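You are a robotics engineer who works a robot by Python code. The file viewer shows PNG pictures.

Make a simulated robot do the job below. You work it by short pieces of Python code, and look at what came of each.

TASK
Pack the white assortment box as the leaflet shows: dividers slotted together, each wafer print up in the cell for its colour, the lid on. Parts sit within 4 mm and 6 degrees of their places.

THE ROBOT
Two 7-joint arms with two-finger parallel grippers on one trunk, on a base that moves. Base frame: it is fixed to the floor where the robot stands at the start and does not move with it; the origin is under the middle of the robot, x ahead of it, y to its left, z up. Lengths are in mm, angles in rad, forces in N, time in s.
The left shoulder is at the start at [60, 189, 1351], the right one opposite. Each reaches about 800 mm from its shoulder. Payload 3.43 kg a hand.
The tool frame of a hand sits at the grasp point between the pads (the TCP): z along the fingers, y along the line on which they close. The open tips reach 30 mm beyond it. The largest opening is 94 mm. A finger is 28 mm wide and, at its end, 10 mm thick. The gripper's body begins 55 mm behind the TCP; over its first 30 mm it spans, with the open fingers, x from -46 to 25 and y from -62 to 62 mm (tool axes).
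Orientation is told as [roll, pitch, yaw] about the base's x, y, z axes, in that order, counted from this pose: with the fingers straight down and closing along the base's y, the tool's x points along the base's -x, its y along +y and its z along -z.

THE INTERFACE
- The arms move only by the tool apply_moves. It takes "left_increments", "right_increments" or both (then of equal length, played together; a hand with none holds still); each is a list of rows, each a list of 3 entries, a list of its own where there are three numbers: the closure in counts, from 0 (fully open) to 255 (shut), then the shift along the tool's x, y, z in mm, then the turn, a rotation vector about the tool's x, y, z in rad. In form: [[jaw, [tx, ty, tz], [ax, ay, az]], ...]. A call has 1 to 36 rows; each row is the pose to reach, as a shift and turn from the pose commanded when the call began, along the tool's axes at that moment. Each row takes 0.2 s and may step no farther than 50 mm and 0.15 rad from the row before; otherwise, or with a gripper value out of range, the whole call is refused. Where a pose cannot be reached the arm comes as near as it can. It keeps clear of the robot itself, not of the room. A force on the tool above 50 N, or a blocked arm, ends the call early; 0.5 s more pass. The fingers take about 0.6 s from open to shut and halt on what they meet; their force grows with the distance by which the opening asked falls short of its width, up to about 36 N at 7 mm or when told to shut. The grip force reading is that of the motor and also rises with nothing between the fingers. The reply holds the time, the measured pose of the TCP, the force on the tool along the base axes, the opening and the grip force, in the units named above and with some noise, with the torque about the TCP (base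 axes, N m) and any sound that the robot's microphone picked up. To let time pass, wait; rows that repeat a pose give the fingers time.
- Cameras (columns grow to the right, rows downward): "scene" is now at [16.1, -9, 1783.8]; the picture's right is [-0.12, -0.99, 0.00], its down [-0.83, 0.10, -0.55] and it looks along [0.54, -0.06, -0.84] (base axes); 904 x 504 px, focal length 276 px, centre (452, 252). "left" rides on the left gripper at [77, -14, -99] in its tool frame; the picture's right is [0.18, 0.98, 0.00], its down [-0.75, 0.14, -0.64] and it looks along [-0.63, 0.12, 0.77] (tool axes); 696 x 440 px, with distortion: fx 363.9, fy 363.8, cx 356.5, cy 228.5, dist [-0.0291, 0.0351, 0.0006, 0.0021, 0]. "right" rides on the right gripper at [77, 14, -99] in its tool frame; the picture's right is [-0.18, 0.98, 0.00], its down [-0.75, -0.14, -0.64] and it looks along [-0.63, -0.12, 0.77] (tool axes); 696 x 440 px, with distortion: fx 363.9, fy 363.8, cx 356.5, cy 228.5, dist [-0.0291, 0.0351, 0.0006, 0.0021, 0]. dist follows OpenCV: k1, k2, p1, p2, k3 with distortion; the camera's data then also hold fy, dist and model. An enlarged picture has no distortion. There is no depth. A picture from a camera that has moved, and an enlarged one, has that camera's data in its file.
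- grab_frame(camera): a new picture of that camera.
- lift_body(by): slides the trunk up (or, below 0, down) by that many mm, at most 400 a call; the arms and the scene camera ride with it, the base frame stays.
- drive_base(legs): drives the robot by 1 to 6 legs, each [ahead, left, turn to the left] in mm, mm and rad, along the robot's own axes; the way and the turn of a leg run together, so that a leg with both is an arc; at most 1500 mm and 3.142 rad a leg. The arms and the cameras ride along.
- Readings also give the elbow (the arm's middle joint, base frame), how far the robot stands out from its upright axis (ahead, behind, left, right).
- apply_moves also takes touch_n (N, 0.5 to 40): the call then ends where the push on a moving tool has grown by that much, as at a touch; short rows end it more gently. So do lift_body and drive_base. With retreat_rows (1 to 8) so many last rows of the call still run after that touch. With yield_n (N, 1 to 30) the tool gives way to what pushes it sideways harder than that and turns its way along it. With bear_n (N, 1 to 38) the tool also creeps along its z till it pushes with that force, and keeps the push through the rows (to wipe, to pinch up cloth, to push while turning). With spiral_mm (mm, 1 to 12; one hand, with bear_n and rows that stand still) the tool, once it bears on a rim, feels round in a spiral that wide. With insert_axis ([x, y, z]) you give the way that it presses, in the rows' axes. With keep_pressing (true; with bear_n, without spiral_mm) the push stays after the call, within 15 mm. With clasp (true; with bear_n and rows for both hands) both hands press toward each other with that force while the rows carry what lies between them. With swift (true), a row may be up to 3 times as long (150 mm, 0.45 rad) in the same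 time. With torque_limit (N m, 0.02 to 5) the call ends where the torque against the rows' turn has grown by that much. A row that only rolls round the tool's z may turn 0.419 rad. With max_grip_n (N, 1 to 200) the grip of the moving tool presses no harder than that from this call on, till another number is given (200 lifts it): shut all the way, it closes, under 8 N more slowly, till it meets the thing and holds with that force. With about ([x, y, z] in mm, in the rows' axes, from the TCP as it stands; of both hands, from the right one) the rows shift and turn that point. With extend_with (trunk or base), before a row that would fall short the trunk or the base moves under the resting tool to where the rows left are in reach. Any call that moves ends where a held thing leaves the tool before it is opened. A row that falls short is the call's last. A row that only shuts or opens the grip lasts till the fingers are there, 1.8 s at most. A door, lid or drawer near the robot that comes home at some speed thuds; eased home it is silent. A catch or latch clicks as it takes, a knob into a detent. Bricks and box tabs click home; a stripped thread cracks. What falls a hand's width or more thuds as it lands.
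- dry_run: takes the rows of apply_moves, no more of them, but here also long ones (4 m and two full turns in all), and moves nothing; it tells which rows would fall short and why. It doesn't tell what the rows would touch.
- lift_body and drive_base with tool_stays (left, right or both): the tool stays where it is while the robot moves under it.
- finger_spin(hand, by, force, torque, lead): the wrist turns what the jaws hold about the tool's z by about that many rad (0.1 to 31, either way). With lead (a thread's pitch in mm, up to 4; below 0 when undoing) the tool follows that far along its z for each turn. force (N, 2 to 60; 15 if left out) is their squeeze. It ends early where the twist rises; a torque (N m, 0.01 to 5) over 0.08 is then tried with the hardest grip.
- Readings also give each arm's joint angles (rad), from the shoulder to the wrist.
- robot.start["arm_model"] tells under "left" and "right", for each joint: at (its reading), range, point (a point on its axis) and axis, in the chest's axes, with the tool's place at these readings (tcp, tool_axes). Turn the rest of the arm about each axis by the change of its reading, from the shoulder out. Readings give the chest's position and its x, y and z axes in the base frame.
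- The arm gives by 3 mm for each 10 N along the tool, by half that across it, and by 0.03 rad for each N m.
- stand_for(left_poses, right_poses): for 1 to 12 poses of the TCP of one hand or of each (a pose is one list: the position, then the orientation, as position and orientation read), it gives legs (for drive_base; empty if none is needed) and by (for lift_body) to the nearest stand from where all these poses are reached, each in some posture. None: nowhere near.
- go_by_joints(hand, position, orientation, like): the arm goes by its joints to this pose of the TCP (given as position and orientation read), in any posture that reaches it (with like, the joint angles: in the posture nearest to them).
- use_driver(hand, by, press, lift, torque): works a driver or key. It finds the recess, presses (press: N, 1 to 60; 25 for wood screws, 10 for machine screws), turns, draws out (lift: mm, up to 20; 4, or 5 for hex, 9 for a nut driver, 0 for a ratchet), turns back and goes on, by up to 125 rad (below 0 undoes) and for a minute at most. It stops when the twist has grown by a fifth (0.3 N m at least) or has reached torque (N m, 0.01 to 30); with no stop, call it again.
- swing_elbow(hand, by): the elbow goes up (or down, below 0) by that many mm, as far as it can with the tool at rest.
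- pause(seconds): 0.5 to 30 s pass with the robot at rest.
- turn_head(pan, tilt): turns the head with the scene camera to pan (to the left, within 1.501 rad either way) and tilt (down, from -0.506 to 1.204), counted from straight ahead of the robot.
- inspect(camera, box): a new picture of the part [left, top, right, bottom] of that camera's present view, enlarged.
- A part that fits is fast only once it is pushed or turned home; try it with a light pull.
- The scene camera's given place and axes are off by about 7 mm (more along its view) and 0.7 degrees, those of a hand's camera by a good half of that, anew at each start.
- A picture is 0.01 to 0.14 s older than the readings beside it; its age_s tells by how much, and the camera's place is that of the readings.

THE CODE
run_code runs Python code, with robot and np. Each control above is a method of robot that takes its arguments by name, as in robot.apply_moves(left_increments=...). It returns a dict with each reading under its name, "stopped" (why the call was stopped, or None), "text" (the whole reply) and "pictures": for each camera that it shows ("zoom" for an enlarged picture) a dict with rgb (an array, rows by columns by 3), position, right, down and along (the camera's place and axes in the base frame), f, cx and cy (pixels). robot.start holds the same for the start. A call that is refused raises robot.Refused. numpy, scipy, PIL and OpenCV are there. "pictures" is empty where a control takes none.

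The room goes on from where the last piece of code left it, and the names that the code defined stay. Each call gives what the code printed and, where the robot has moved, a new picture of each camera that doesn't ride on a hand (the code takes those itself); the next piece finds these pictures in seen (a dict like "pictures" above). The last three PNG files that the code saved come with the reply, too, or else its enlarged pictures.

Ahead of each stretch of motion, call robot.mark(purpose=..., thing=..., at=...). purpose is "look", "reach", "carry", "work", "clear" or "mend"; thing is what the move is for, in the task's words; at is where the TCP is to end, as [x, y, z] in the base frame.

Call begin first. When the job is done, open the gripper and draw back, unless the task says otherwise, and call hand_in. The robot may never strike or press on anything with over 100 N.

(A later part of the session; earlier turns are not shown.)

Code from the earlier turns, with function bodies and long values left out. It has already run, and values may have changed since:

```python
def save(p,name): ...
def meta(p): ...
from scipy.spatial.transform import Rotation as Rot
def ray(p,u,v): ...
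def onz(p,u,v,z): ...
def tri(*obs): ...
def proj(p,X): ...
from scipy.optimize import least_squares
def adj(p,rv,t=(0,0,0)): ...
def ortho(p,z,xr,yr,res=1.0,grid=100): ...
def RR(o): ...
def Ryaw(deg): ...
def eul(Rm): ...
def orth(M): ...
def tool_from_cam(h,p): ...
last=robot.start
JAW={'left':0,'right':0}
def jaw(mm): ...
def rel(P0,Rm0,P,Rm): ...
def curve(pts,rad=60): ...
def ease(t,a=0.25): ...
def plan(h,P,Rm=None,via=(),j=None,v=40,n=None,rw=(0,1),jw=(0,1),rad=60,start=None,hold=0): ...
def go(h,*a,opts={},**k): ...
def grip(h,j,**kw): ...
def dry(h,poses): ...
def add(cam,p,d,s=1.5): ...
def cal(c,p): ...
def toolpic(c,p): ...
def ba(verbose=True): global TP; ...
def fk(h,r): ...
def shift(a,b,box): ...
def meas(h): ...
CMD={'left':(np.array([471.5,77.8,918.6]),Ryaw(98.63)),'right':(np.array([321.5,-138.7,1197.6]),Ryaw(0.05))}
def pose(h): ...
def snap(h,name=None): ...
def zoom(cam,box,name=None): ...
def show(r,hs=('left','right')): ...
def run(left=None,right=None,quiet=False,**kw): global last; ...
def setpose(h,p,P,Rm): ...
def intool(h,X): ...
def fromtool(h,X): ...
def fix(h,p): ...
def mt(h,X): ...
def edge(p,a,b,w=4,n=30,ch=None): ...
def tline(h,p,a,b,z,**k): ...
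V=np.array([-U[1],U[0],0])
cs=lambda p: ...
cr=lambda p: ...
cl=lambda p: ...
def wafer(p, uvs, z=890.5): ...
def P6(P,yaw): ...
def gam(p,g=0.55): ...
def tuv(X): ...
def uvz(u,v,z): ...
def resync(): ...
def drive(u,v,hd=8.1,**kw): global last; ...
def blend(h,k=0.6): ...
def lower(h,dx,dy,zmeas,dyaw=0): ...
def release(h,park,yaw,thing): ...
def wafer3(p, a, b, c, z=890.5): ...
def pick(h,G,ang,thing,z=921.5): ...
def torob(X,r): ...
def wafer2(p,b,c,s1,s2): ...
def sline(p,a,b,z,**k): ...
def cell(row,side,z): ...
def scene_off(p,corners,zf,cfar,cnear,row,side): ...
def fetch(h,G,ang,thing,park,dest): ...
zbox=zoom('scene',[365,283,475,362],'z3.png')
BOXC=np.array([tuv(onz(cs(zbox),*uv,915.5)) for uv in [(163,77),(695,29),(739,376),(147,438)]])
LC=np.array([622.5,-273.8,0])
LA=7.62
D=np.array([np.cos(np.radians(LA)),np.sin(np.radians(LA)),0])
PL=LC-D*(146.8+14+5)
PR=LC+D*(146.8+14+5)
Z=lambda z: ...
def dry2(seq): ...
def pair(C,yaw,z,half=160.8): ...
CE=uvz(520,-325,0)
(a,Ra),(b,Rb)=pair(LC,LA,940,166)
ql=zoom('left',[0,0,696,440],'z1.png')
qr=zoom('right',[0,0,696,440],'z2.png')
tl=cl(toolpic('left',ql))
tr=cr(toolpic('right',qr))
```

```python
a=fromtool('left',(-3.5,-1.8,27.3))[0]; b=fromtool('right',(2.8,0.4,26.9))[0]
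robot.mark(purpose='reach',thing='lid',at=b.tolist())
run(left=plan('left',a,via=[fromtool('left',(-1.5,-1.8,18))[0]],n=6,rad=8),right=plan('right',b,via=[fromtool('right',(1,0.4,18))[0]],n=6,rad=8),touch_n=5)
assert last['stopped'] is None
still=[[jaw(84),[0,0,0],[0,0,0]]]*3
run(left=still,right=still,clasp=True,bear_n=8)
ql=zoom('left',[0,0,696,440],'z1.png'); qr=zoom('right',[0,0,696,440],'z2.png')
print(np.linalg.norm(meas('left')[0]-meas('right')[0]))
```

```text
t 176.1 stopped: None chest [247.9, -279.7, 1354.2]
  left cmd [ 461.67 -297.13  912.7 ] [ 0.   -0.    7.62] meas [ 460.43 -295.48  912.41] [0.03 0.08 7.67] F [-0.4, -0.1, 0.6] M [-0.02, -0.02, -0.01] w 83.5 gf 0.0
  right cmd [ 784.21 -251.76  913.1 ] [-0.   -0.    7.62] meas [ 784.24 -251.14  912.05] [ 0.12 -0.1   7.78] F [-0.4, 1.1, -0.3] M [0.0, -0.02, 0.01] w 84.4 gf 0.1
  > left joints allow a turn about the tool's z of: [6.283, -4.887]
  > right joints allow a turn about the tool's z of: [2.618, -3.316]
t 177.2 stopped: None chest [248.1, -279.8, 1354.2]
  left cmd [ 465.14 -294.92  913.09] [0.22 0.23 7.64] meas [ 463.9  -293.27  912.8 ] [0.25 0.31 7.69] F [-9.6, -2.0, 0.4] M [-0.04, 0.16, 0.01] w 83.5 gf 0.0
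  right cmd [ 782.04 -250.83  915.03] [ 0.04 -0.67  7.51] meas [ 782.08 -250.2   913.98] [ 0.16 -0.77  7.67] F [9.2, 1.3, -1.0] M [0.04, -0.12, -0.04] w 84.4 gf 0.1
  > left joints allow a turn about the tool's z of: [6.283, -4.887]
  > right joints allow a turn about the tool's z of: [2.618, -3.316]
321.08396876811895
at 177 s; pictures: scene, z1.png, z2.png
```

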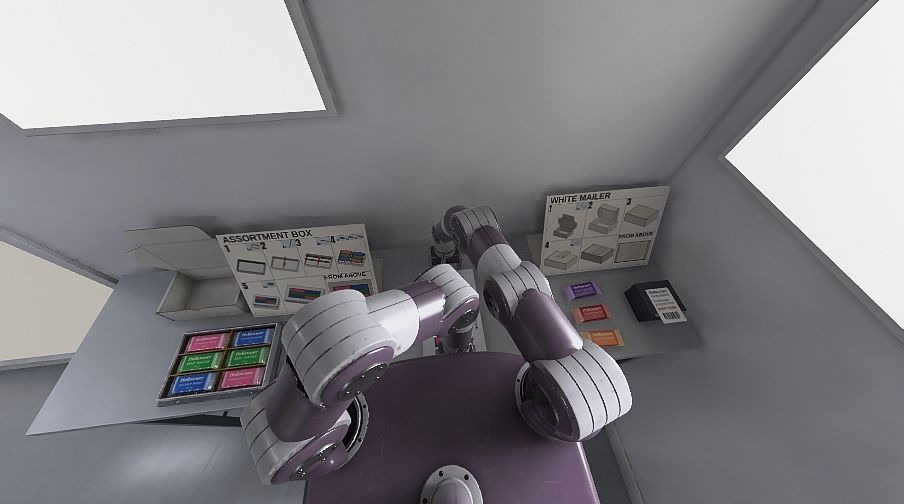

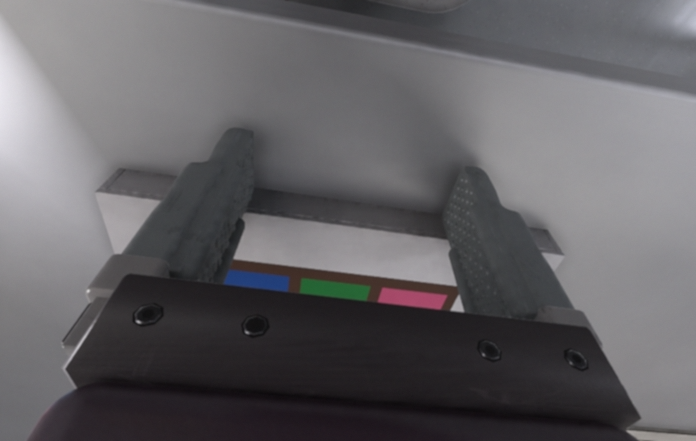

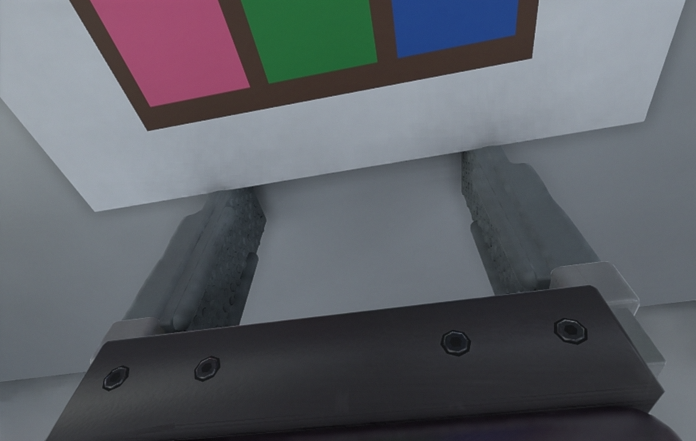

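```python
LYAW=7.62
def carry(dP,dyaw=0,n=6,bear=9,tw=(0,1),rw=(0,1),rv=None,**kw):
    global LYAW
    Rm=Ryaw(LYAW); t=Rm.T@np.array(dP,float); w=Rm.T@(np.array([0,0,np.radians(dyaw)])+(0 if rv is None else np.array(rv)))
    rows=[[jaw(84),(t*float(ease((k/n-tw[0])/(tw[1]-tw[0])))).round(3).tolist(),(w*float(ease((k/n-rw[0])/(rw[1]-rw[0])))).round(5).tolist()] for k in range(1,n+1)]
    r=run(left=rows,right=rows,clasp=True,bear_n=bear,about=[160.5,0,0],**kw); LYAW+=dyaw
    a,b=meas('left')[0],meas('right')[0]; print('span',np.linalg.norm(a-b),'mid',tuv((a+b)/2),'dir',np.degrees(np.arctan2(*(b-a)[[1,0]])),'dz',(b-a)[2]); return r
robot.mark(purpose='carry',thing='lid',at=uvz(495,180,935).tolist())
ql0,qr0=ql,qr
carry([0,0,45],n=6)
ql=zoom('left',[0,0,696,440],'z1.png'); qr=zoom('right',[0,0,696,440],'z2.png')
```

```text
t 178.7 stopped: None chest [247.9, -279.7, 1354.2]
  left cmd [ 465.45 -294.78  958.31] [0.26 0.32 7.74] meas [ 464.2  -293.12  958.02] [0.29 0.39 7.79] F [-8.6, -1.5, 0.0] M [-0.03, 0.14, 0.04] w 83.5 gf 0.1
  right cmd [ 781.58 -250.84  960.  ] [ 0.06 -0.71  7.63] meas [ 781.61 -250.21  958.95] [ 0.19 -0.81  7.79] F [9.7, 1.4, -0.3] M [-0.05, -0.16, -0.04] w 84.4 gf 0.0
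  > left joints allow a turn about the tool's z of: [6.283, -4.887]
  > right joints allow a turn about the tool's z of: [2.618, -3.316]
span 320.2975012390079 mid [ 578.41 -356.73  958.48] dir 7.699131406403033 dz 0.9319904538223227
at 179 s; pictures: scene, z1.png, z2.png
```

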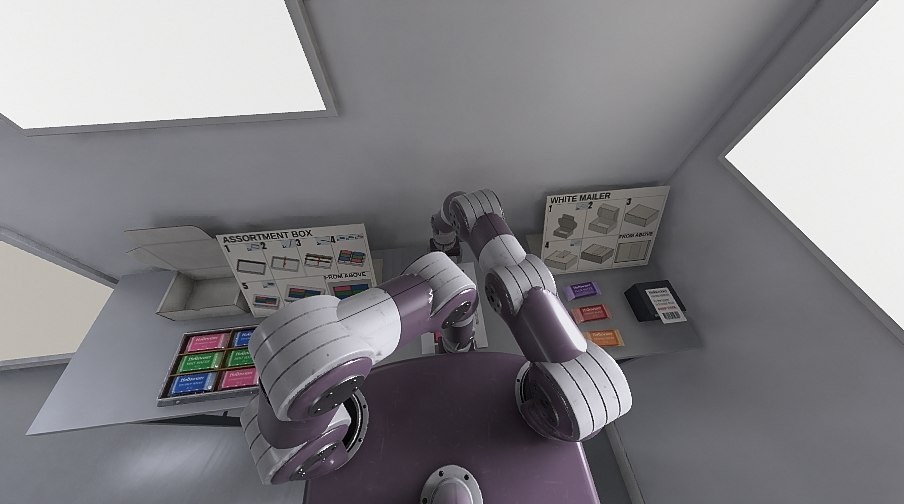

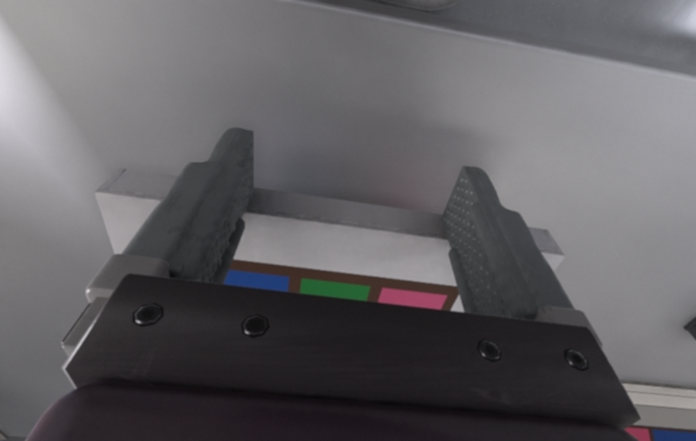

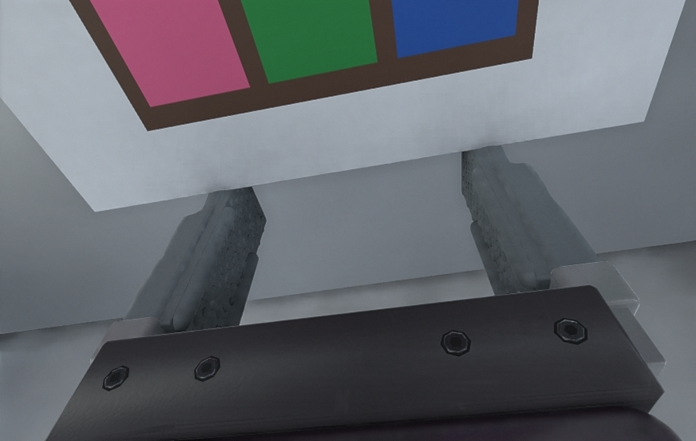

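```python
carry(uvz(540-578.4,-330+356.7,40),-89.5,n=26,bear=9)
ql=zoom('left',[0,0,696,440],'z1.png'); qr=zoom('right',[0,0,696,440],'z2.png')
```

```text
t 184.5 stopped: None chest [248.0, -279.5, 1354.3]
  left cmd [554.58 -96.83 997.99] [ -0.43   0.37 -82.1 ] meas [553.34 -95.18 997.7 ] [ -0.4    0.45 -82.04] F [-1.1, 8.4, 0.0] M [0.14, 0.07, -0.01] w 83.6 gf 0.3
  right cmd [ 598.66 -413.67  999.12] [  0.14  -0.41 -82.27] meas [ 598.7  -413.04  998.07] [  0.26  -0.51 -82.11] F [1.6, -7.7, 0.3] M [-0.11, -0.11, -0.11] w 85.0 gf 0.1
  > left joints allow a turn about the tool's z of: [4.363, -6.283]
  > right joints allow a turn about the tool's z of: [4.189, -6.283]
span 321.087318334457 mid [ 534.47 -332.74  997.89] dir -81.87871422825944 dz 0.3718960374881135
at 185 s; pictures: scene, z1.png, z2.png
```

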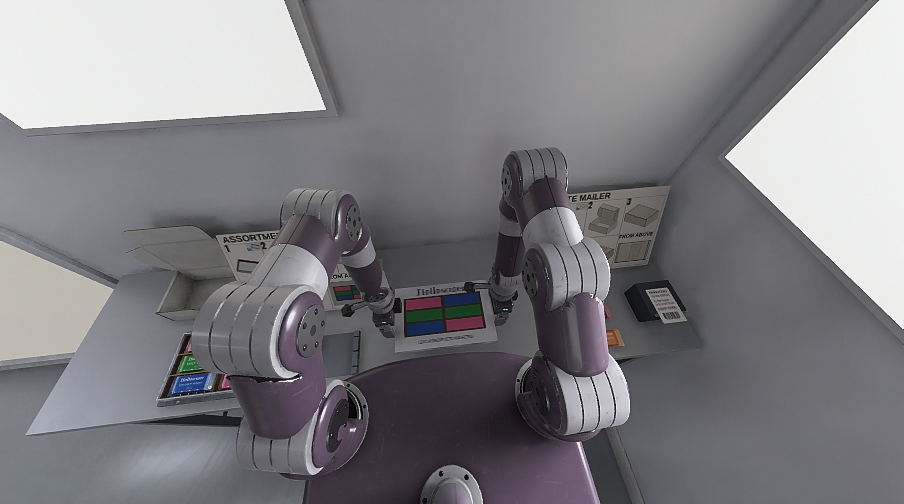

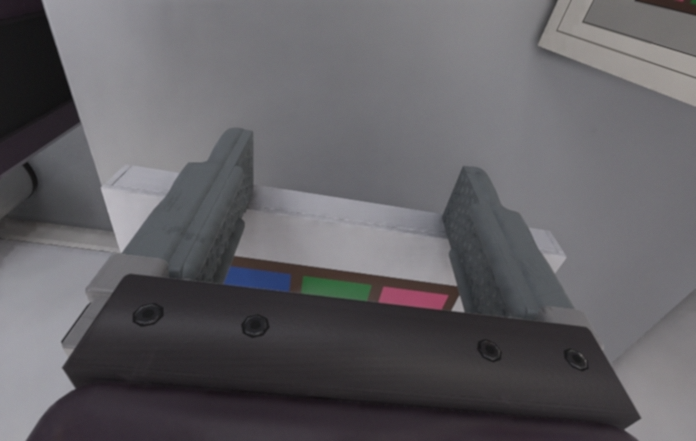

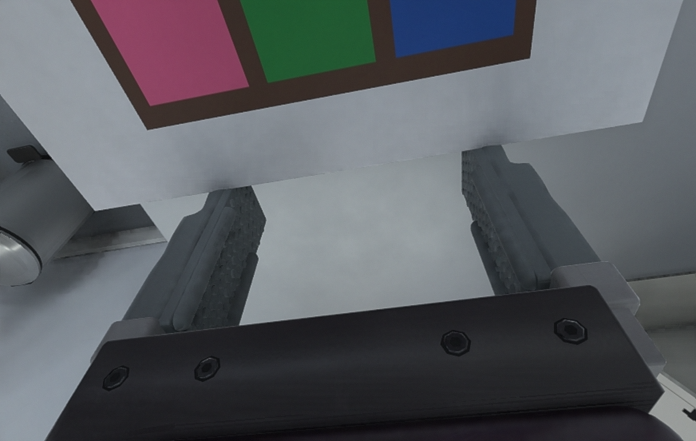

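```python
x,y,th=last['robot x, y, heading']; bu,bv=tuv((x,y)); yb=np.mean([np.degrees(eul(meas(h)[1])[2]) for h in CMD])
drive(bu-39.7,bv+673.4,hd=np.degrees(th))
LYAW+=np.mean([np.degrees(eul(meas(h)[1])[2]) for h in CMD])-yb
a,b=meas('left')[0],meas('right')[0]; print(LYAW,'span',np.linalg.norm(a-b),'mid',tuv((a+b)/2),'dir',np.degrees(np.arctan2(*(b-a)[[1,0]])))
ql=zoom('left',[0,0,696,440],'z1.png'); qr=zoom('right',[0,0,696,440],'z2.png'); zs=zoom('scene',[390,280,515,365],'z3.png')
```

```text
t 204.7 stopped: None chest [119.0, 362.7, 1355.7]
  left cmd [424.3  545.61 997.54] [ -0.45   0.41 -82.19] meas [424.3  545.61 997.54] [ -0.45   0.41 -82.19] F [-1.8, 9.5, 0.2] M [0.15, 0.09, -0.03] w 83.6 gf 0.6
  right cmd [467.92 228.05 998.56] [  0.3   -0.5  -82.32] meas [467.92 228.05 998.56] [  0.3   -0.5  -82.32] F [1.2, -8.5, -0.9] M [-0.13, -0.1, -0.07] w 85.0 gf 0.5
base uv [166.27 344.31] 7.734930234266114
-82.06110405866744 span 320.53998759377663 mid [496.17 320.11 998.05] dir -82.17857802193593
at 205 s; pictures: scene, z1.png, z2.png, z3.png
```

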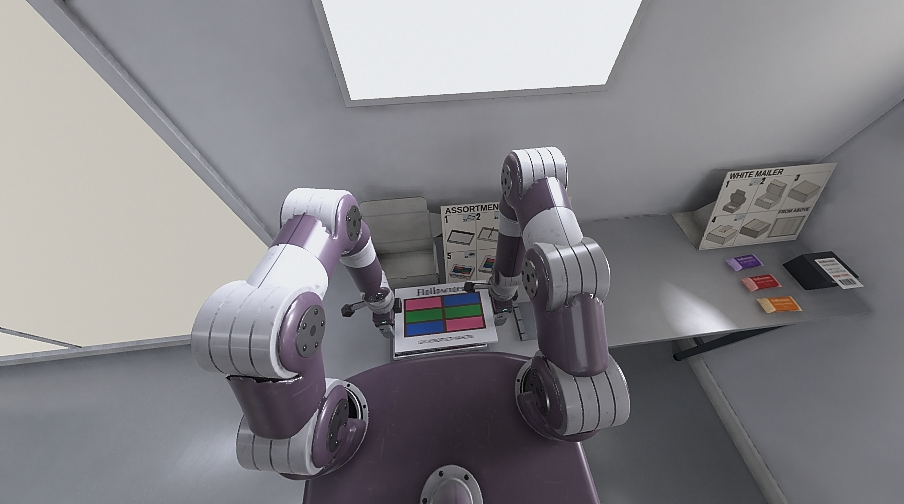

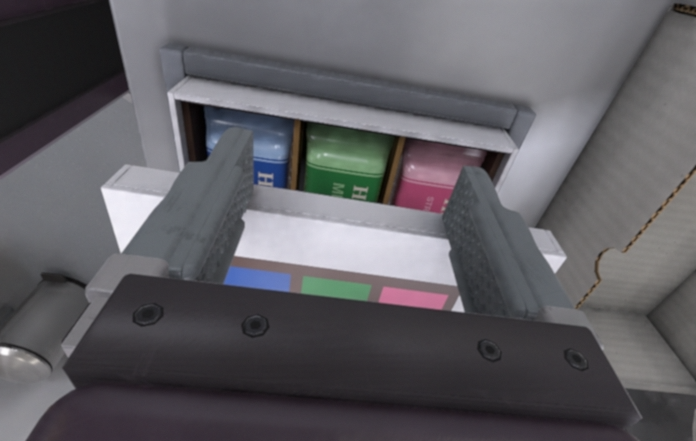

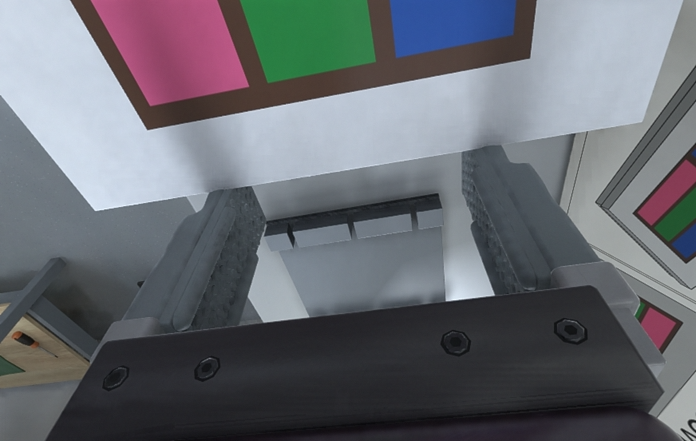

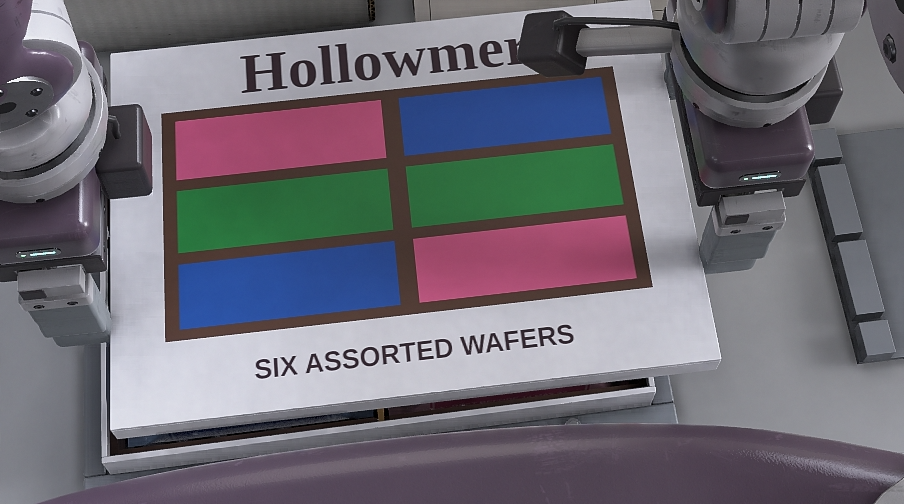

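```python
def lid_fit(obs):
    # obs: (pic, (sx,sy,top), (u,v), sigma)  lid frame: x along V, y along U
    def pts(x,k):
        Rm=Rot.from_rotvec(x[3:6]).as_matrix(); q=Rm@np.array([k[0]*98.2,k[1]*146.8,0 if k[2] else -18.4]); return uvz(*(x[:3]+q))
    f=lambda x: np.concatenate([(proj(p,pts(x,k))[0]-uv)/s for p,k,uv,s in obs])
    s=least_squares(f,[495,330,960,0,0,0]); print('lid uvz',s.x[:3],'rot u,v,z deg',np.degrees(s.x[3:]),'res',s.fun); return s.x
lid_fit([(cl(ql),(-1,1,1),(102,187),1),(cl(ql),(1,1,1),(566,257),1),(cl(ql),(-1,1,0),(125,164),1),(cl(ql),(1,1,0),(550,230),1),(cr(qr),(-1,-1,1),(94,210),1),(cr(qr),(1,-1,1),(643,121),1)])
print('box L',tuv(onz(cl(ql),168,92,915.5)),tuv(onz(cl(ql),519,148,915.5)))
print('scene lid',[tuv(onz(cs(zs),*uv,982)) for uv in [(110,54),(109,431),(721,358)]],'box',[tuv(onz(cs(zs),*uv,915.5)) for uv in [(102,461),(656,386)]])
for z in (15,16,17,18): print(z,onz(cl(toolpic('left',ql)),102,187,z),onz(cl(toolpic('left',ql)),566,257,z),onz(cr(toolpic('right',qr)),94,210,z),onz(cr(toolpic('right',qr)),643,121,z))
```

```text
lid uvz [495.29 320.12 981.9 ] rot u,v,z deg [-0.47 -0.51 -0.45] res [-1.47 -1.34  2.15 -1.45 -0.07 -1.08  1.32 -0.38  1.95  2.43 -1.26  1.28]
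box L [400.28 482.76 915.5 ] [586.84 484.12 915.5 ]
scene lid [array([594.35, 465.76, 982.  ]), array([397.53, 467.88, 982.  ]), array([395.92, 174.22, 982.  ])] box [array([400.6 , 482.64, 915.5 ]), array([403.17, 197.41, 915.5 ])]
15 [-11.23 -95.68  15.  ] [-14.75  97.32  15.  ] [ 15.24 -98.92  15.  ] [13.92 97.04 15.  ]
16 [-12.01 -96.39  16.  ] [-15.56  98.27  16.  ] [ 14.68 -99.95  16.  ] [13.35 97.76 16.  ]
17 [-12.8 -97.1  17. ] [-16.38  99.23  17.  ] [  14.11 -100.98   17.  ] [12.78 98.49 17.  ]
18 [-13.58 -97.81  18.  ] [-17.19 100.18  18.  ] [  13.55 -102.02   18.  ] [12.2  99.22 18.  ]
at 205 s; pictures: none, as the robot has not moved
```

```python
carry(uvz(-0.7,20,-43),0.4,n=6,bear=9)
ql=zoom('left',[70,90,600,300],'z1.png'); zs=zoom('scene',[380,285,505,368],'z3.png')
zs_l=zoom('scene',[385,335,430,365],'z2.png')
```

```text
t 206.3 stopped: None chest [118.7, 362.7, 1355.8]
  left cmd [420.44 565.68 954.71] [ -0.24   0.39 -81.95] meas [420.44 565.68 954.71] [ -0.24   0.39 -81.95] F [-2.7, 8.6, -0.2] M [0.15, 0.07, -0.11] w 83.6 gf 0.0
  right cmd [465.91 247.71 955.32] [  0.16  -0.39 -82.03] meas [465.91 247.71 955.32] [  0.16  -0.39 -82.03] F [2.5, -8.7, -0.4] M [-0.16, -0.01, -0.13] w 85.0 gf 0.6
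  > left joints allow a turn about the tool's z of: [4.363, -6.283]
  > right joints allow a turn about the tool's z of: [1.222, -4.538]
span 321.20333950891415 mid [496.05 340.19 955.01] dir -81.86212786119246 dz 0.6101776237625245
at 206 s; pictures: scene, z1.png, z3.png, z2.png
```

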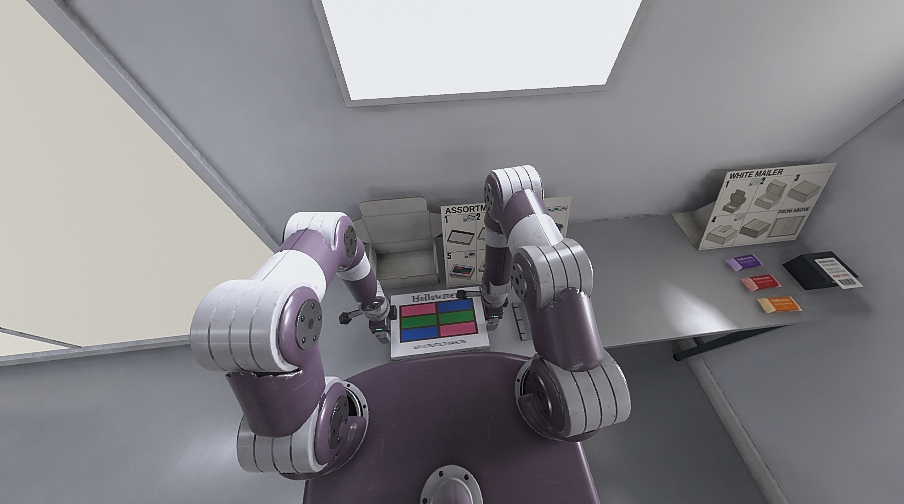

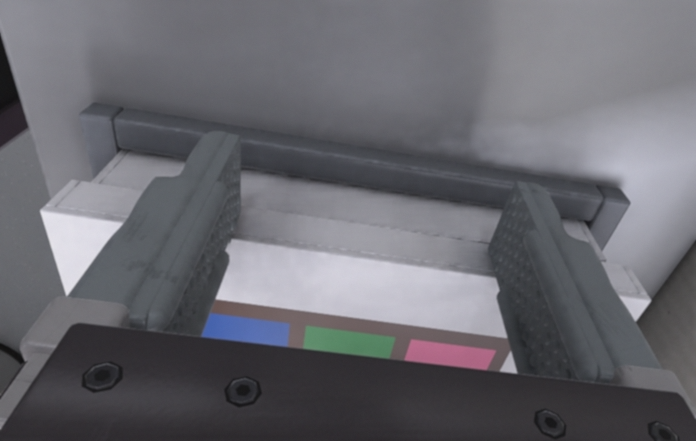

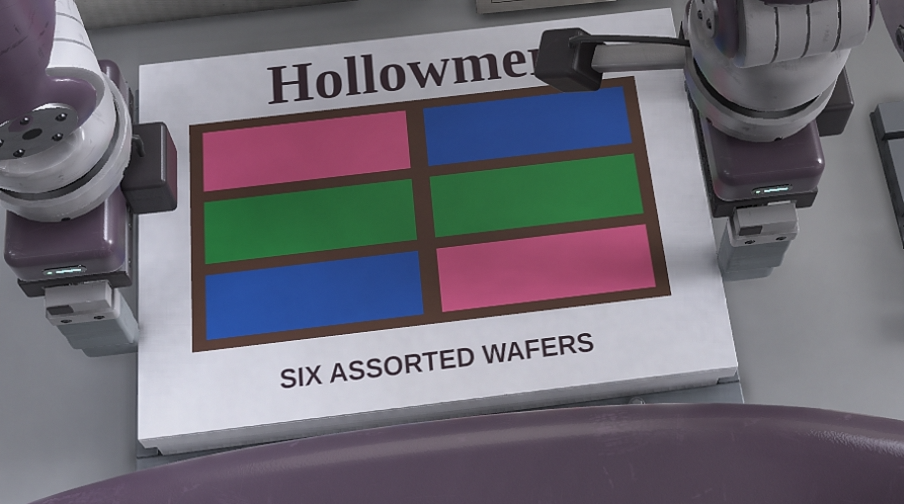

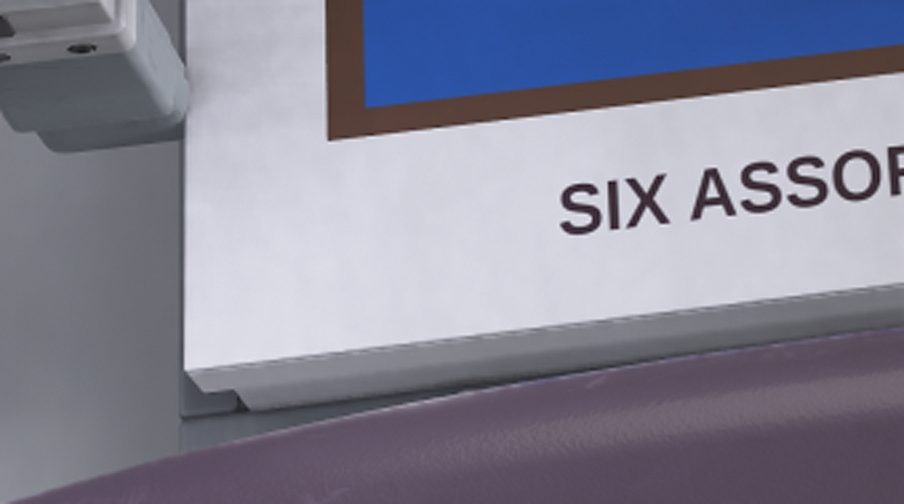

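```python
print('box (earlier picture)')
sline(zbox,(170,76),(690,29),915.5,w=2.5); sline(zbox,(155,437),(735,376),915.5,w=2.5); sline(zbox,(163,82),(147,432),915.5,w=2.5); sline(zbox,(696,35),(738,370),915.5,w=2.5)
print('frame then',[tuv(onz(cs(zbox),*uv,891)) for uv in [(131,455),(761,389)]],'now',[tuv(onz(cs(zs),*uv,891)) for uv in [(136,458),(740,381)]],tuv(onz(cs(zs_l),180,417,891)),tuv(onz(cs(zs_l),249,411,891)))
print('lid')
zt=938.7
sline(zs,(145,64),(665,9),zt,w=2.5); sline(zs,(143,439),(733,367),zt,w=2.5); sline(zs,(139,215),(137,435),zt,w=2.5); sline(zs,(671,12),(736,362),zt,w=2.5)
print([tuv(onz(cs(zs),*uv,zt)) for uv in [(139,65),(670,8),(737,367),(137,440)]])
print('hand: lid top',[tuv(onz(cl(ql),*uv,zt)) for uv in [(41,210),(651,301)]],'bot',[tuv(onz(cl(ql),*uv,zt-18.4)) for uv in [(72,180),(631,267)]])
def onv(p,uv,v):
    o,d=ray(p,*uv); return tuv(o+d*(v-o@V)/(d@V))
print('box edges',[onv(cl(ql),uv,483.4) for uv in [(120,151),(95,182),(587,224),(609,262)]])
print('lid at v',[onv(cl(ql),uv,487) for uv in [(41,210),(651,301),(72,180),(631,267)]])
```

```text
box (earlier picture)
[170.17  77.84] [690.03  29.31] [588.   480.97 915.5 ] [588.82 200.55 915.5 ]
[155.11 438.09] [735.1  376.92] [399.97 478.61 915.5 ] [400.78 199.61 915.5 ]
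[165.19  82.1 ] [146.4  431.97] [585.76 483.49 915.5 ] [403.25 482.91 915.5 ]
[694.75  35.16] [737.9  370.01] [585.07 198.38 915.5 ] [403.94 197.83 915.5 ]
frame then [array([399.68, 495.91, 891.  ]), array([400.22, 185.66, 891.  ])] now [array([399.63, 496.11, 891.  ]), array([399.88, 185.71, 891.  ])] [399.94 495.98 891.  ] [399.44 482.85 891.  ]
lid
[145.02  64.16] [664.87   7.76] [593.6 482.6 938.7] [593.01 195.17 938.7 ]
[142.93 438.39] [732.92 366.37] [396.93 484.14 938.7 ] [395.86 195.77 938.7 ]
[138.19 214.99] [137.37 435.  ] [508.69 486.34 938.7 ] [398.83 486.78 938.7 ]
[671.49  11.91] [737.36 361.75] [590.04 191.96 938.7 ] [397.79 193.16 938.7 ]
[array([593.5 , 485.85, 938.7 ]), array([592.52, 192.36, 938.7 ]), array([395.32, 193.84, 938.7 ]), array([396.53, 486.96, 938.7 ])]
hand: lid top [array([398.97, 488.38, 938.7 ]), array([593.76, 485.7 , 938.7 ])] bot [array([398.75, 487.97, 920.3 ]), array([594.62, 485.67, 920.3 ])]
box edges [array([400.4 , 483.4 , 889.42]), array([401.62, 483.4 , 912.71]), array([589.21, 483.4 , 890.27]), array([588.84, 483.4 , 915.83])]
lid at v [array([397.7 , 487.  , 936.93]), array([592.23, 487.  , 940.32]), array([397.86, 487.  , 918.86]), array([593.03, 487.  , 922.23])]
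at 206 s; pictures: none, as the robot has not moved
```

```python
def carry_rows(seq,bear=9,**kw):
    Rm=Ryaw(LYAW); rows=[[jaw(84),(Rm.T@uvz(u,v,z)).round(3).tolist(),(Rm.T@np.array([0,0,np.radians(a)])).round(5).tolist()] for u,v,z,a in seq]
    r=run(left=rows,right=rows,clasp=True,bear_n=bear,about=[160.5,0,0],**kw)
    a,b=meas('left')[0],meas('right')[0]; print('span',np.linalg.norm(a-b),'mid',tuv((a+b)/2),'dir',np.degrees(np.arctan2(*(b-a)[[1,0]])),'dz',(b-a)[2]); return r
robot.mark(purpose='work',thing='lid',at=uvz(495,180,934).tolist())
carry_rows([(-0.2,1.0,-0.5,0.35),(-0.2,1.0,-1.5,0.35)]+[(-0.2,1.0,-z,0.35) for z in np.arange(3,22.6,1.5)],touch_n=6)
LYAW+=0.35
ql=zoom('left',[70,90,600,300],'z1.png'); zs=zoom('scene',[380,285,505,368],'z3.png'); qr=zoom('right',[0,0,696,440],'z2.png')
```

```text
t 207.8 stopped: stopped in row 5 (left hand): the force on the tool changed by as much as was asked; the commanded pose now lies on the row's line, as far along as the tool got chest [118.7, 362.7, 1355.8]
  left cmd [418.67 566.27 950.81] [ -0.2    0.31 -81.75] meas [418.67 566.27 950.81] [ -0.2    0.31 -81.75] F [-0.7, -0.4, -0.4] M [-0.01, 0.02, 0.02] w 83.5 gf 0.0
  right cmd [466.17 248.59 951.88] [  0.27  -0.51 -81.8 ] meas [466.17 248.59 951.88] [  0.27  -0.51 -81.8 ] F [0.9, 0.3, 0.3] M [0.0, 0.01, 0.0] w 84.8 gf 0.1
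  > left joints allow a turn about the tool's z of: [4.363, -6.283]
  > right joints allow a turn about the tool's z of: [1.222, -4.538]
  > stopped in row 5 (left hand): the force on the tool changed by as much as was asked; the commanded pose now lies on the row's line, as far along as the tool got
span 321.21611166245424 mid [495.41 341.03 951.34] dir -81.49575599115582 dz 1.0721628573081716
at 208 s; pictures: scene, z1.png, z3.png, z2.png
```

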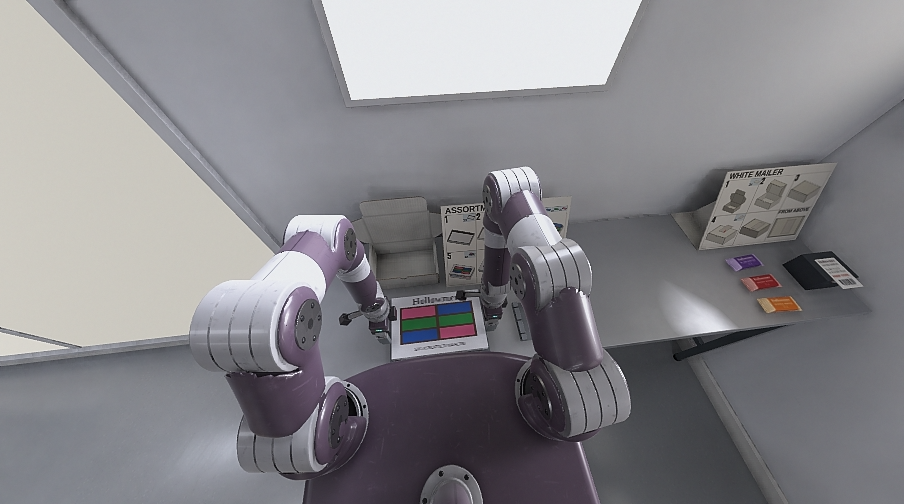

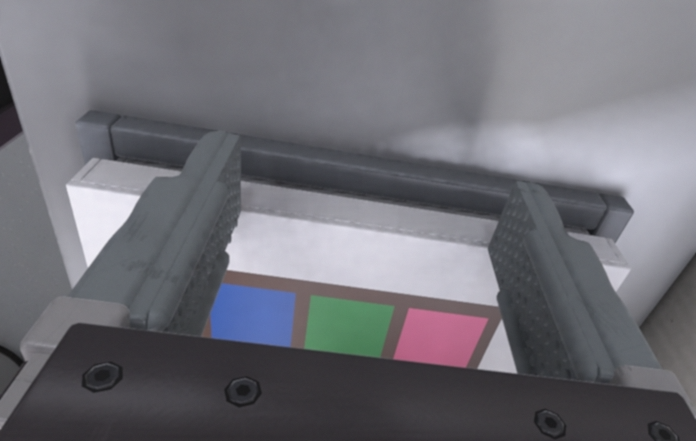

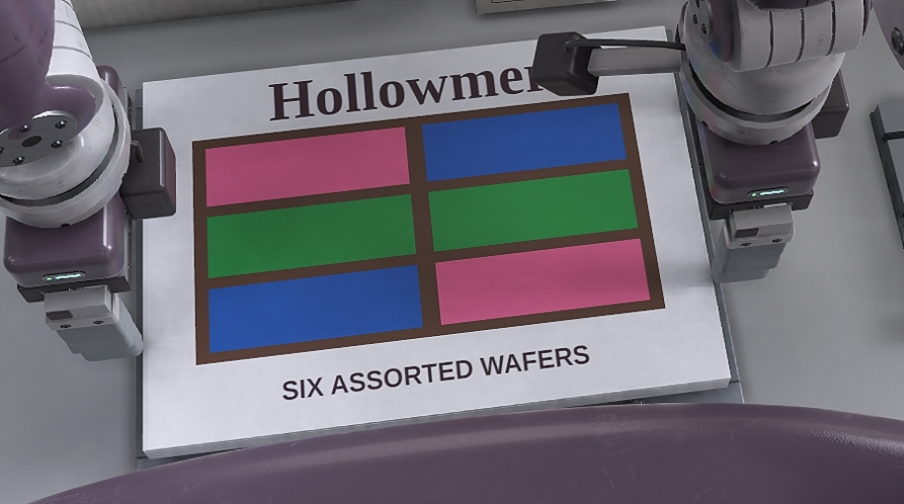

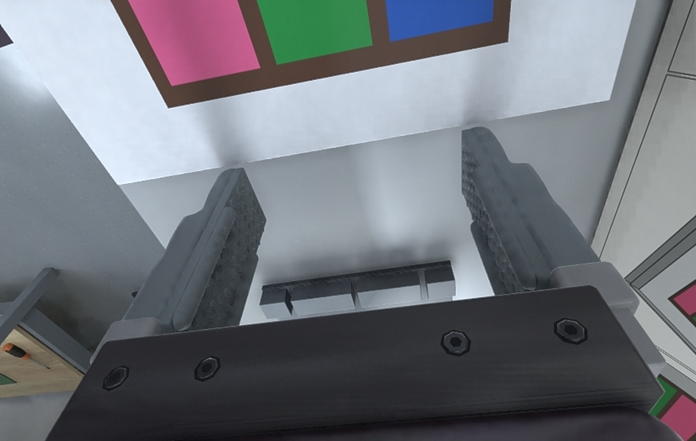

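```python
lid_fit([(cl(ql),(-1,1,1),(66,185),1),(cl(ql),(1,1,1),(629,269),1),(cl(ql),(-1,1,0),(94,157),1),(cl(ql),(1,1,0),(612,239),1),(cr(qr),(-1,-1,1),(119,185),1),(cr(qr),(1,-1,1),(610,99),1)])
for zt in (918,):
    sline(zs,(148,82),(660,27),zt,w=2.5); sline(zs,(150,450),(726,379),zt,w=2.5); sline(zs,(143,220),(143,445),zt,w=2.5); sline(zs,(665,30),(730,372),zt,w=2.5)
print(tri((cl(ql),66,185),(cs(zs),143,452)),tri((cl(ql),629,269),(cs(zs),143,83)),tri((cr(qr),119,185),(cs(zs),731,378)),tri((cr(qr),610,99),(cs(zs),664,26)))
```

```text
lid uvz [493.93 340.5  917.51] rot u,v,z deg [ 0.04 -0.67  0.29] res [-0.08 -1.5   1.77 -0.73 -1.02  0.55  0.12 -0.46  1.4   1.16 -0.83  1.31]
[147.94  81.4 ] [659.85  25.6 ] [592.95 484.58 918.  ] [592.28 196.4  918.  ]
[149.92 449.32] [725.86 377.87] [396.48 484.34 918.  ] [395.83 196.88 918.  ]
[142.4 220. ] [142.38 445.  ] [513.58 487.78 918.  ] [398.97 488.01 918.  ]
[665.05  29.99] [729.79 372.04] [589.22 193.94 918.  ] [398.41 194.36 918.  ]
(array([323.13, 538.43, 918.1 ]), [0.2, 0.2]) (array([517.21, 565.6 , 918.34]), [0.4, 0.4]) (array([364.72, 247.71, 915.97]), [0.1, 0.1]) (array([558.95, 275.97, 918.53]), [0.8, 0.8])
at 208 s; pictures: none, as the robot has not moved
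```

```python
for h in CMD: CMD[h]=meas(h)
robot.mark(purpose='work',thing='lid',at=uvz(495,220,948).tolist())
j=jaw(84)
seq=[(0,-3),(6,-6),(18,-7),(32,-6),(39,-3),(40,0)]
run(left=[[j,[-a,0,z],[0,0,0]] for a,z in seq],right=[[j,[a,0,z],[0,0,0]] for a,z in seq])
still=[[j,[0,0,0],[0,0,0]]]*4
r=run(left=still,right=still,bear_n=14); print(r['text'])
ql=zoom('left',[0,0,696,440],'z1.png')
```

```text
t 209.6 stopped: None chest [118.7, 362.7, 1355.8]
  left cmd [424.4  526.68 950.59] [ -0.2    0.31 -81.75] meas [424.61 526.28 949.74] [ -0.17   0.26 -81.7 ] F [-0.6, -0.4, 0.2] M [0.01, -0.02, 0.03] w 83.5 gf 0.0
  right cmd [460.46 288.18 951.52] [  0.27  -0.51 -81.8 ] meas [460.72 288.29 951.73] [  0.24  -0.46 -81.72] F [-0.6, 0.1, 0.1] M [-0.02, 0.0, 0.01] w 84.8 gf 0.0
  > left joints allow a turn about the tool's z of: [4.538, -4.189]
  > right joints allow a turn about the tool's z of: [1.222, -4.712]
t 210.5 stopped: None chest [116.1, 362.4, 1354.4]
  left cmd [424.6  526.68 949.4 ] [  0.01   0.19 -81.72] meas [424.81 526.27 948.55] [  0.04   0.14 -81.67] F [-1.5, 0.8, 15.3] M [-0.08, 0.05, -0.03] w 83.5 gf 0.1
  right cmd [460.34 287.68 948.21] [  0.11  -0.34 -81.77] meas [460.59 287.79 948.42] [  0.08  -0.29 -81.69] F [0.3, -0.8, 14.3] M [0.03, 0.19, 0.04] w 84.4 gf 0.0
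  > left joints allow a turn about the tool's z of: [4.538, -4.189]
  > right joints allow a turn about the tool's z of: [1.222, -4.712]
time_s: 210.5
left_position: [425.8, 526.0, 949.2]
left_orientation: [0.001, 0.002, -1.425]
left_wrist_force: [-1.5, 0.8, 15.3]
left_mean force: [-0.75, 0.83, 10.37]
left_moment: [-0.08, 0.05, -0.03]
left_grip_width: 83.5
left_gripper_force: 0.1
left_joint angles: [-0.25, 0.616, 1.127, 1.398, -1.044, 0.003, -0.267]
left_elbow: [392.0, 528.7, 1424.8]
right_position: [461.1, 288.3, 948.4]
right_orientation: [0.001, -0.005, -1.426]
right_wrist_force: [0.3, -0.8, 14.3]
right_mean force: [1.27, -0.82, 8.94]
right_moment: [0.03, 0.19, 0.04]
right_grip_width: 84.4
right_gripper_force: 0.0
right_joint angles: [-0.251, 1.124, 0.227, 2.011, 0.024, -0.22, 1.787]
right_elbow: [485.9, 296.9, 1422.6]
left joints allow a turn about the tool's z of: [4.538, -4.189]
right joints allow a turn about the tool's z of: [1.222, -4.712]
trunk travel left (down, up): [-927.0, 63.0]
robot x, y, heading: [116.2, 364.2, 0.135]
stands out: [423.0, 249.0, 268.0, 269.0]
chest position: [116.1, 362.4, 1354.4]
chest axes: [[0.9909, 0.1344, 0.0], [-0.1344, 0.9909, 0.0], [0.0, 0.0, 1.0]]
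head pan, tilt: [-0.117, 0.99]
at 211 s; pictures: scene, z1.png
```

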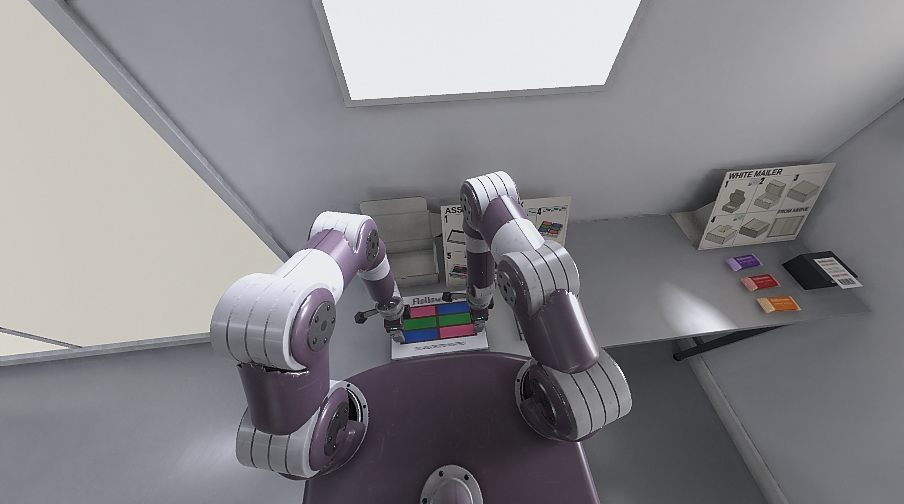

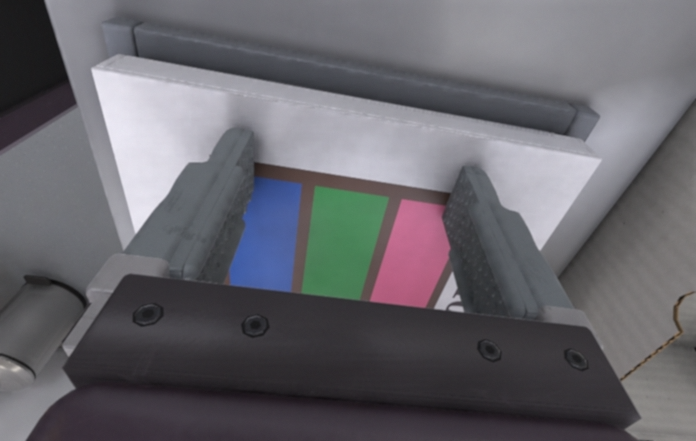

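```python
for h in CMD: CMD[h]=meas(h)
a,b=uvz(460,560,1090),uvz(460,90,1090)
robot.mark(purpose='clear',thing='lid',at=b.tolist())
run(left=plan('left',a,via=[CMD['left'][0]+Z(70)],j=0,jw=(0.3,1),n=9,rad=35),right=plan('right',b,via=[CMD['right'][0]+Z(70)],j=0,jw=(0.3,1),n=9,rad=35))
zs=zoom('scene',[380,285,505,368],'z3.png')
sline(zs,(148,82),(660,27),918.3,w=6); sline(zs,(150,450),(726,379),918.3,w=6); sline(zs,(143,90),(143,445),918.3,w=5); sline(zs,(665,30),(730,372),918.3,w=5)
zoom('scene',[330,180,580,370],'z2.png');
```

```text
!! off the commanded pose left [-0.22  1.81  4.51]
t 213.5 stopped: None chest [117.2, 362.6, 1354.7]
  left cmd [ 376.51  619.23 1090.  ] [  0.04   0.14 -81.67] meas [ 376.73  617.42 1085.49] [ -0.17   0.36 -81.79] F [-0.1, -1.2, 0.3] M [-0.01, 0.0, 0.01] w 92.4 gf 0.0
  right cmd [ 442.73  153.92 1090.  ] [  0.08  -0.29 -81.69] meas [ 442.12  154.35 1086.22] [  0.27  -0.33 -81.67] F [0.3, -0.2, -0.4] M [-0.03, 0.03, -0.02] w 92.8 gf 0.1
  > left joints allow a turn about the tool's z of: [4.189, -4.538]
  > right joints allow a turn about the tool's z of: [4.538, -4.189]
[147.87  80.81] [659.81  25.22] [592.89 484.34 918.3 ] [592.06 196.18 918.3 ]
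[149.82 448.54] [725.79 377.32] [396.44 484.11 918.3 ] [395.68 196.67 918.3 ]
[141.77  90.  ] [141.61 445.  ] [587.77 487.72 918.3 ] [398.61 488.1  918.3 ]
[664.66  30.06] [729.05 372.18] [588.74 193.97 918.3 ] [397.96 194.55 918.3 ]
at 214 s; pictures: scene, z3.png, z2.png
```

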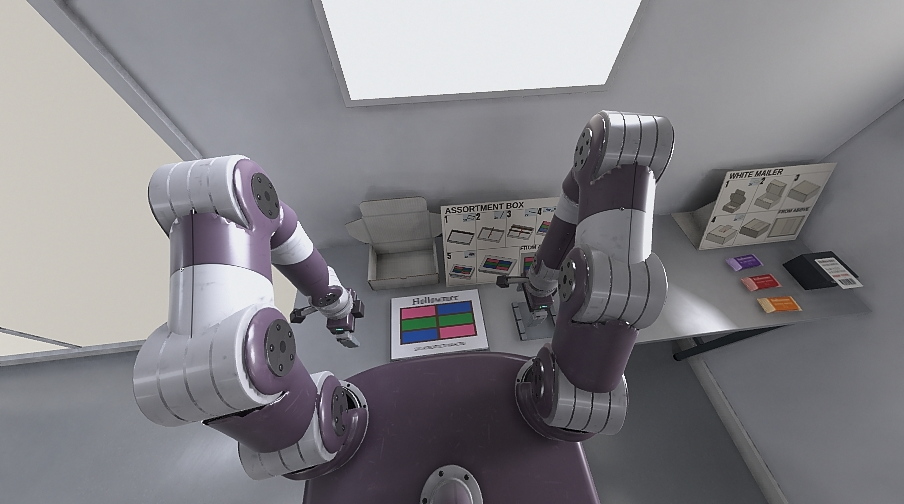

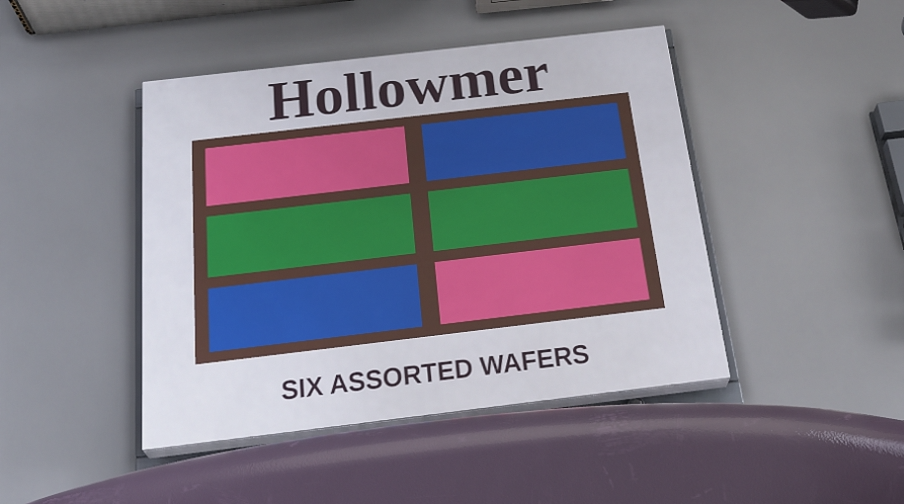

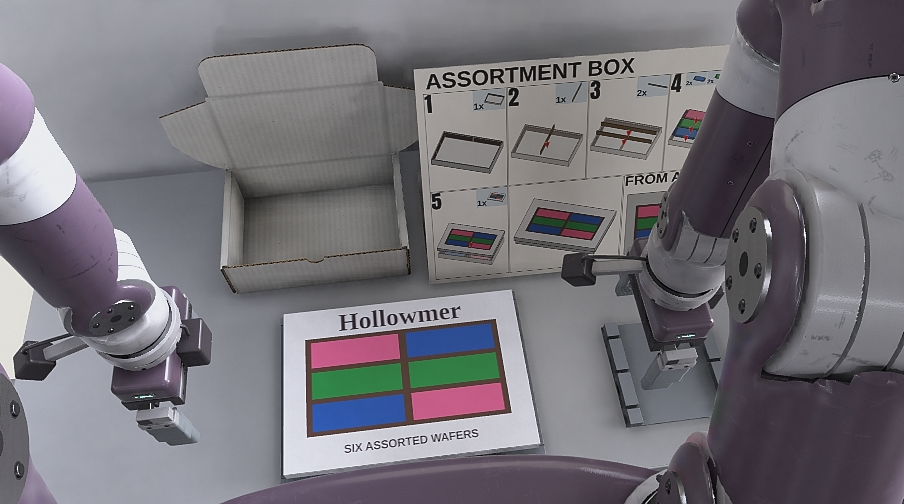

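Request:
hand_in()

```text
Handed in.
```

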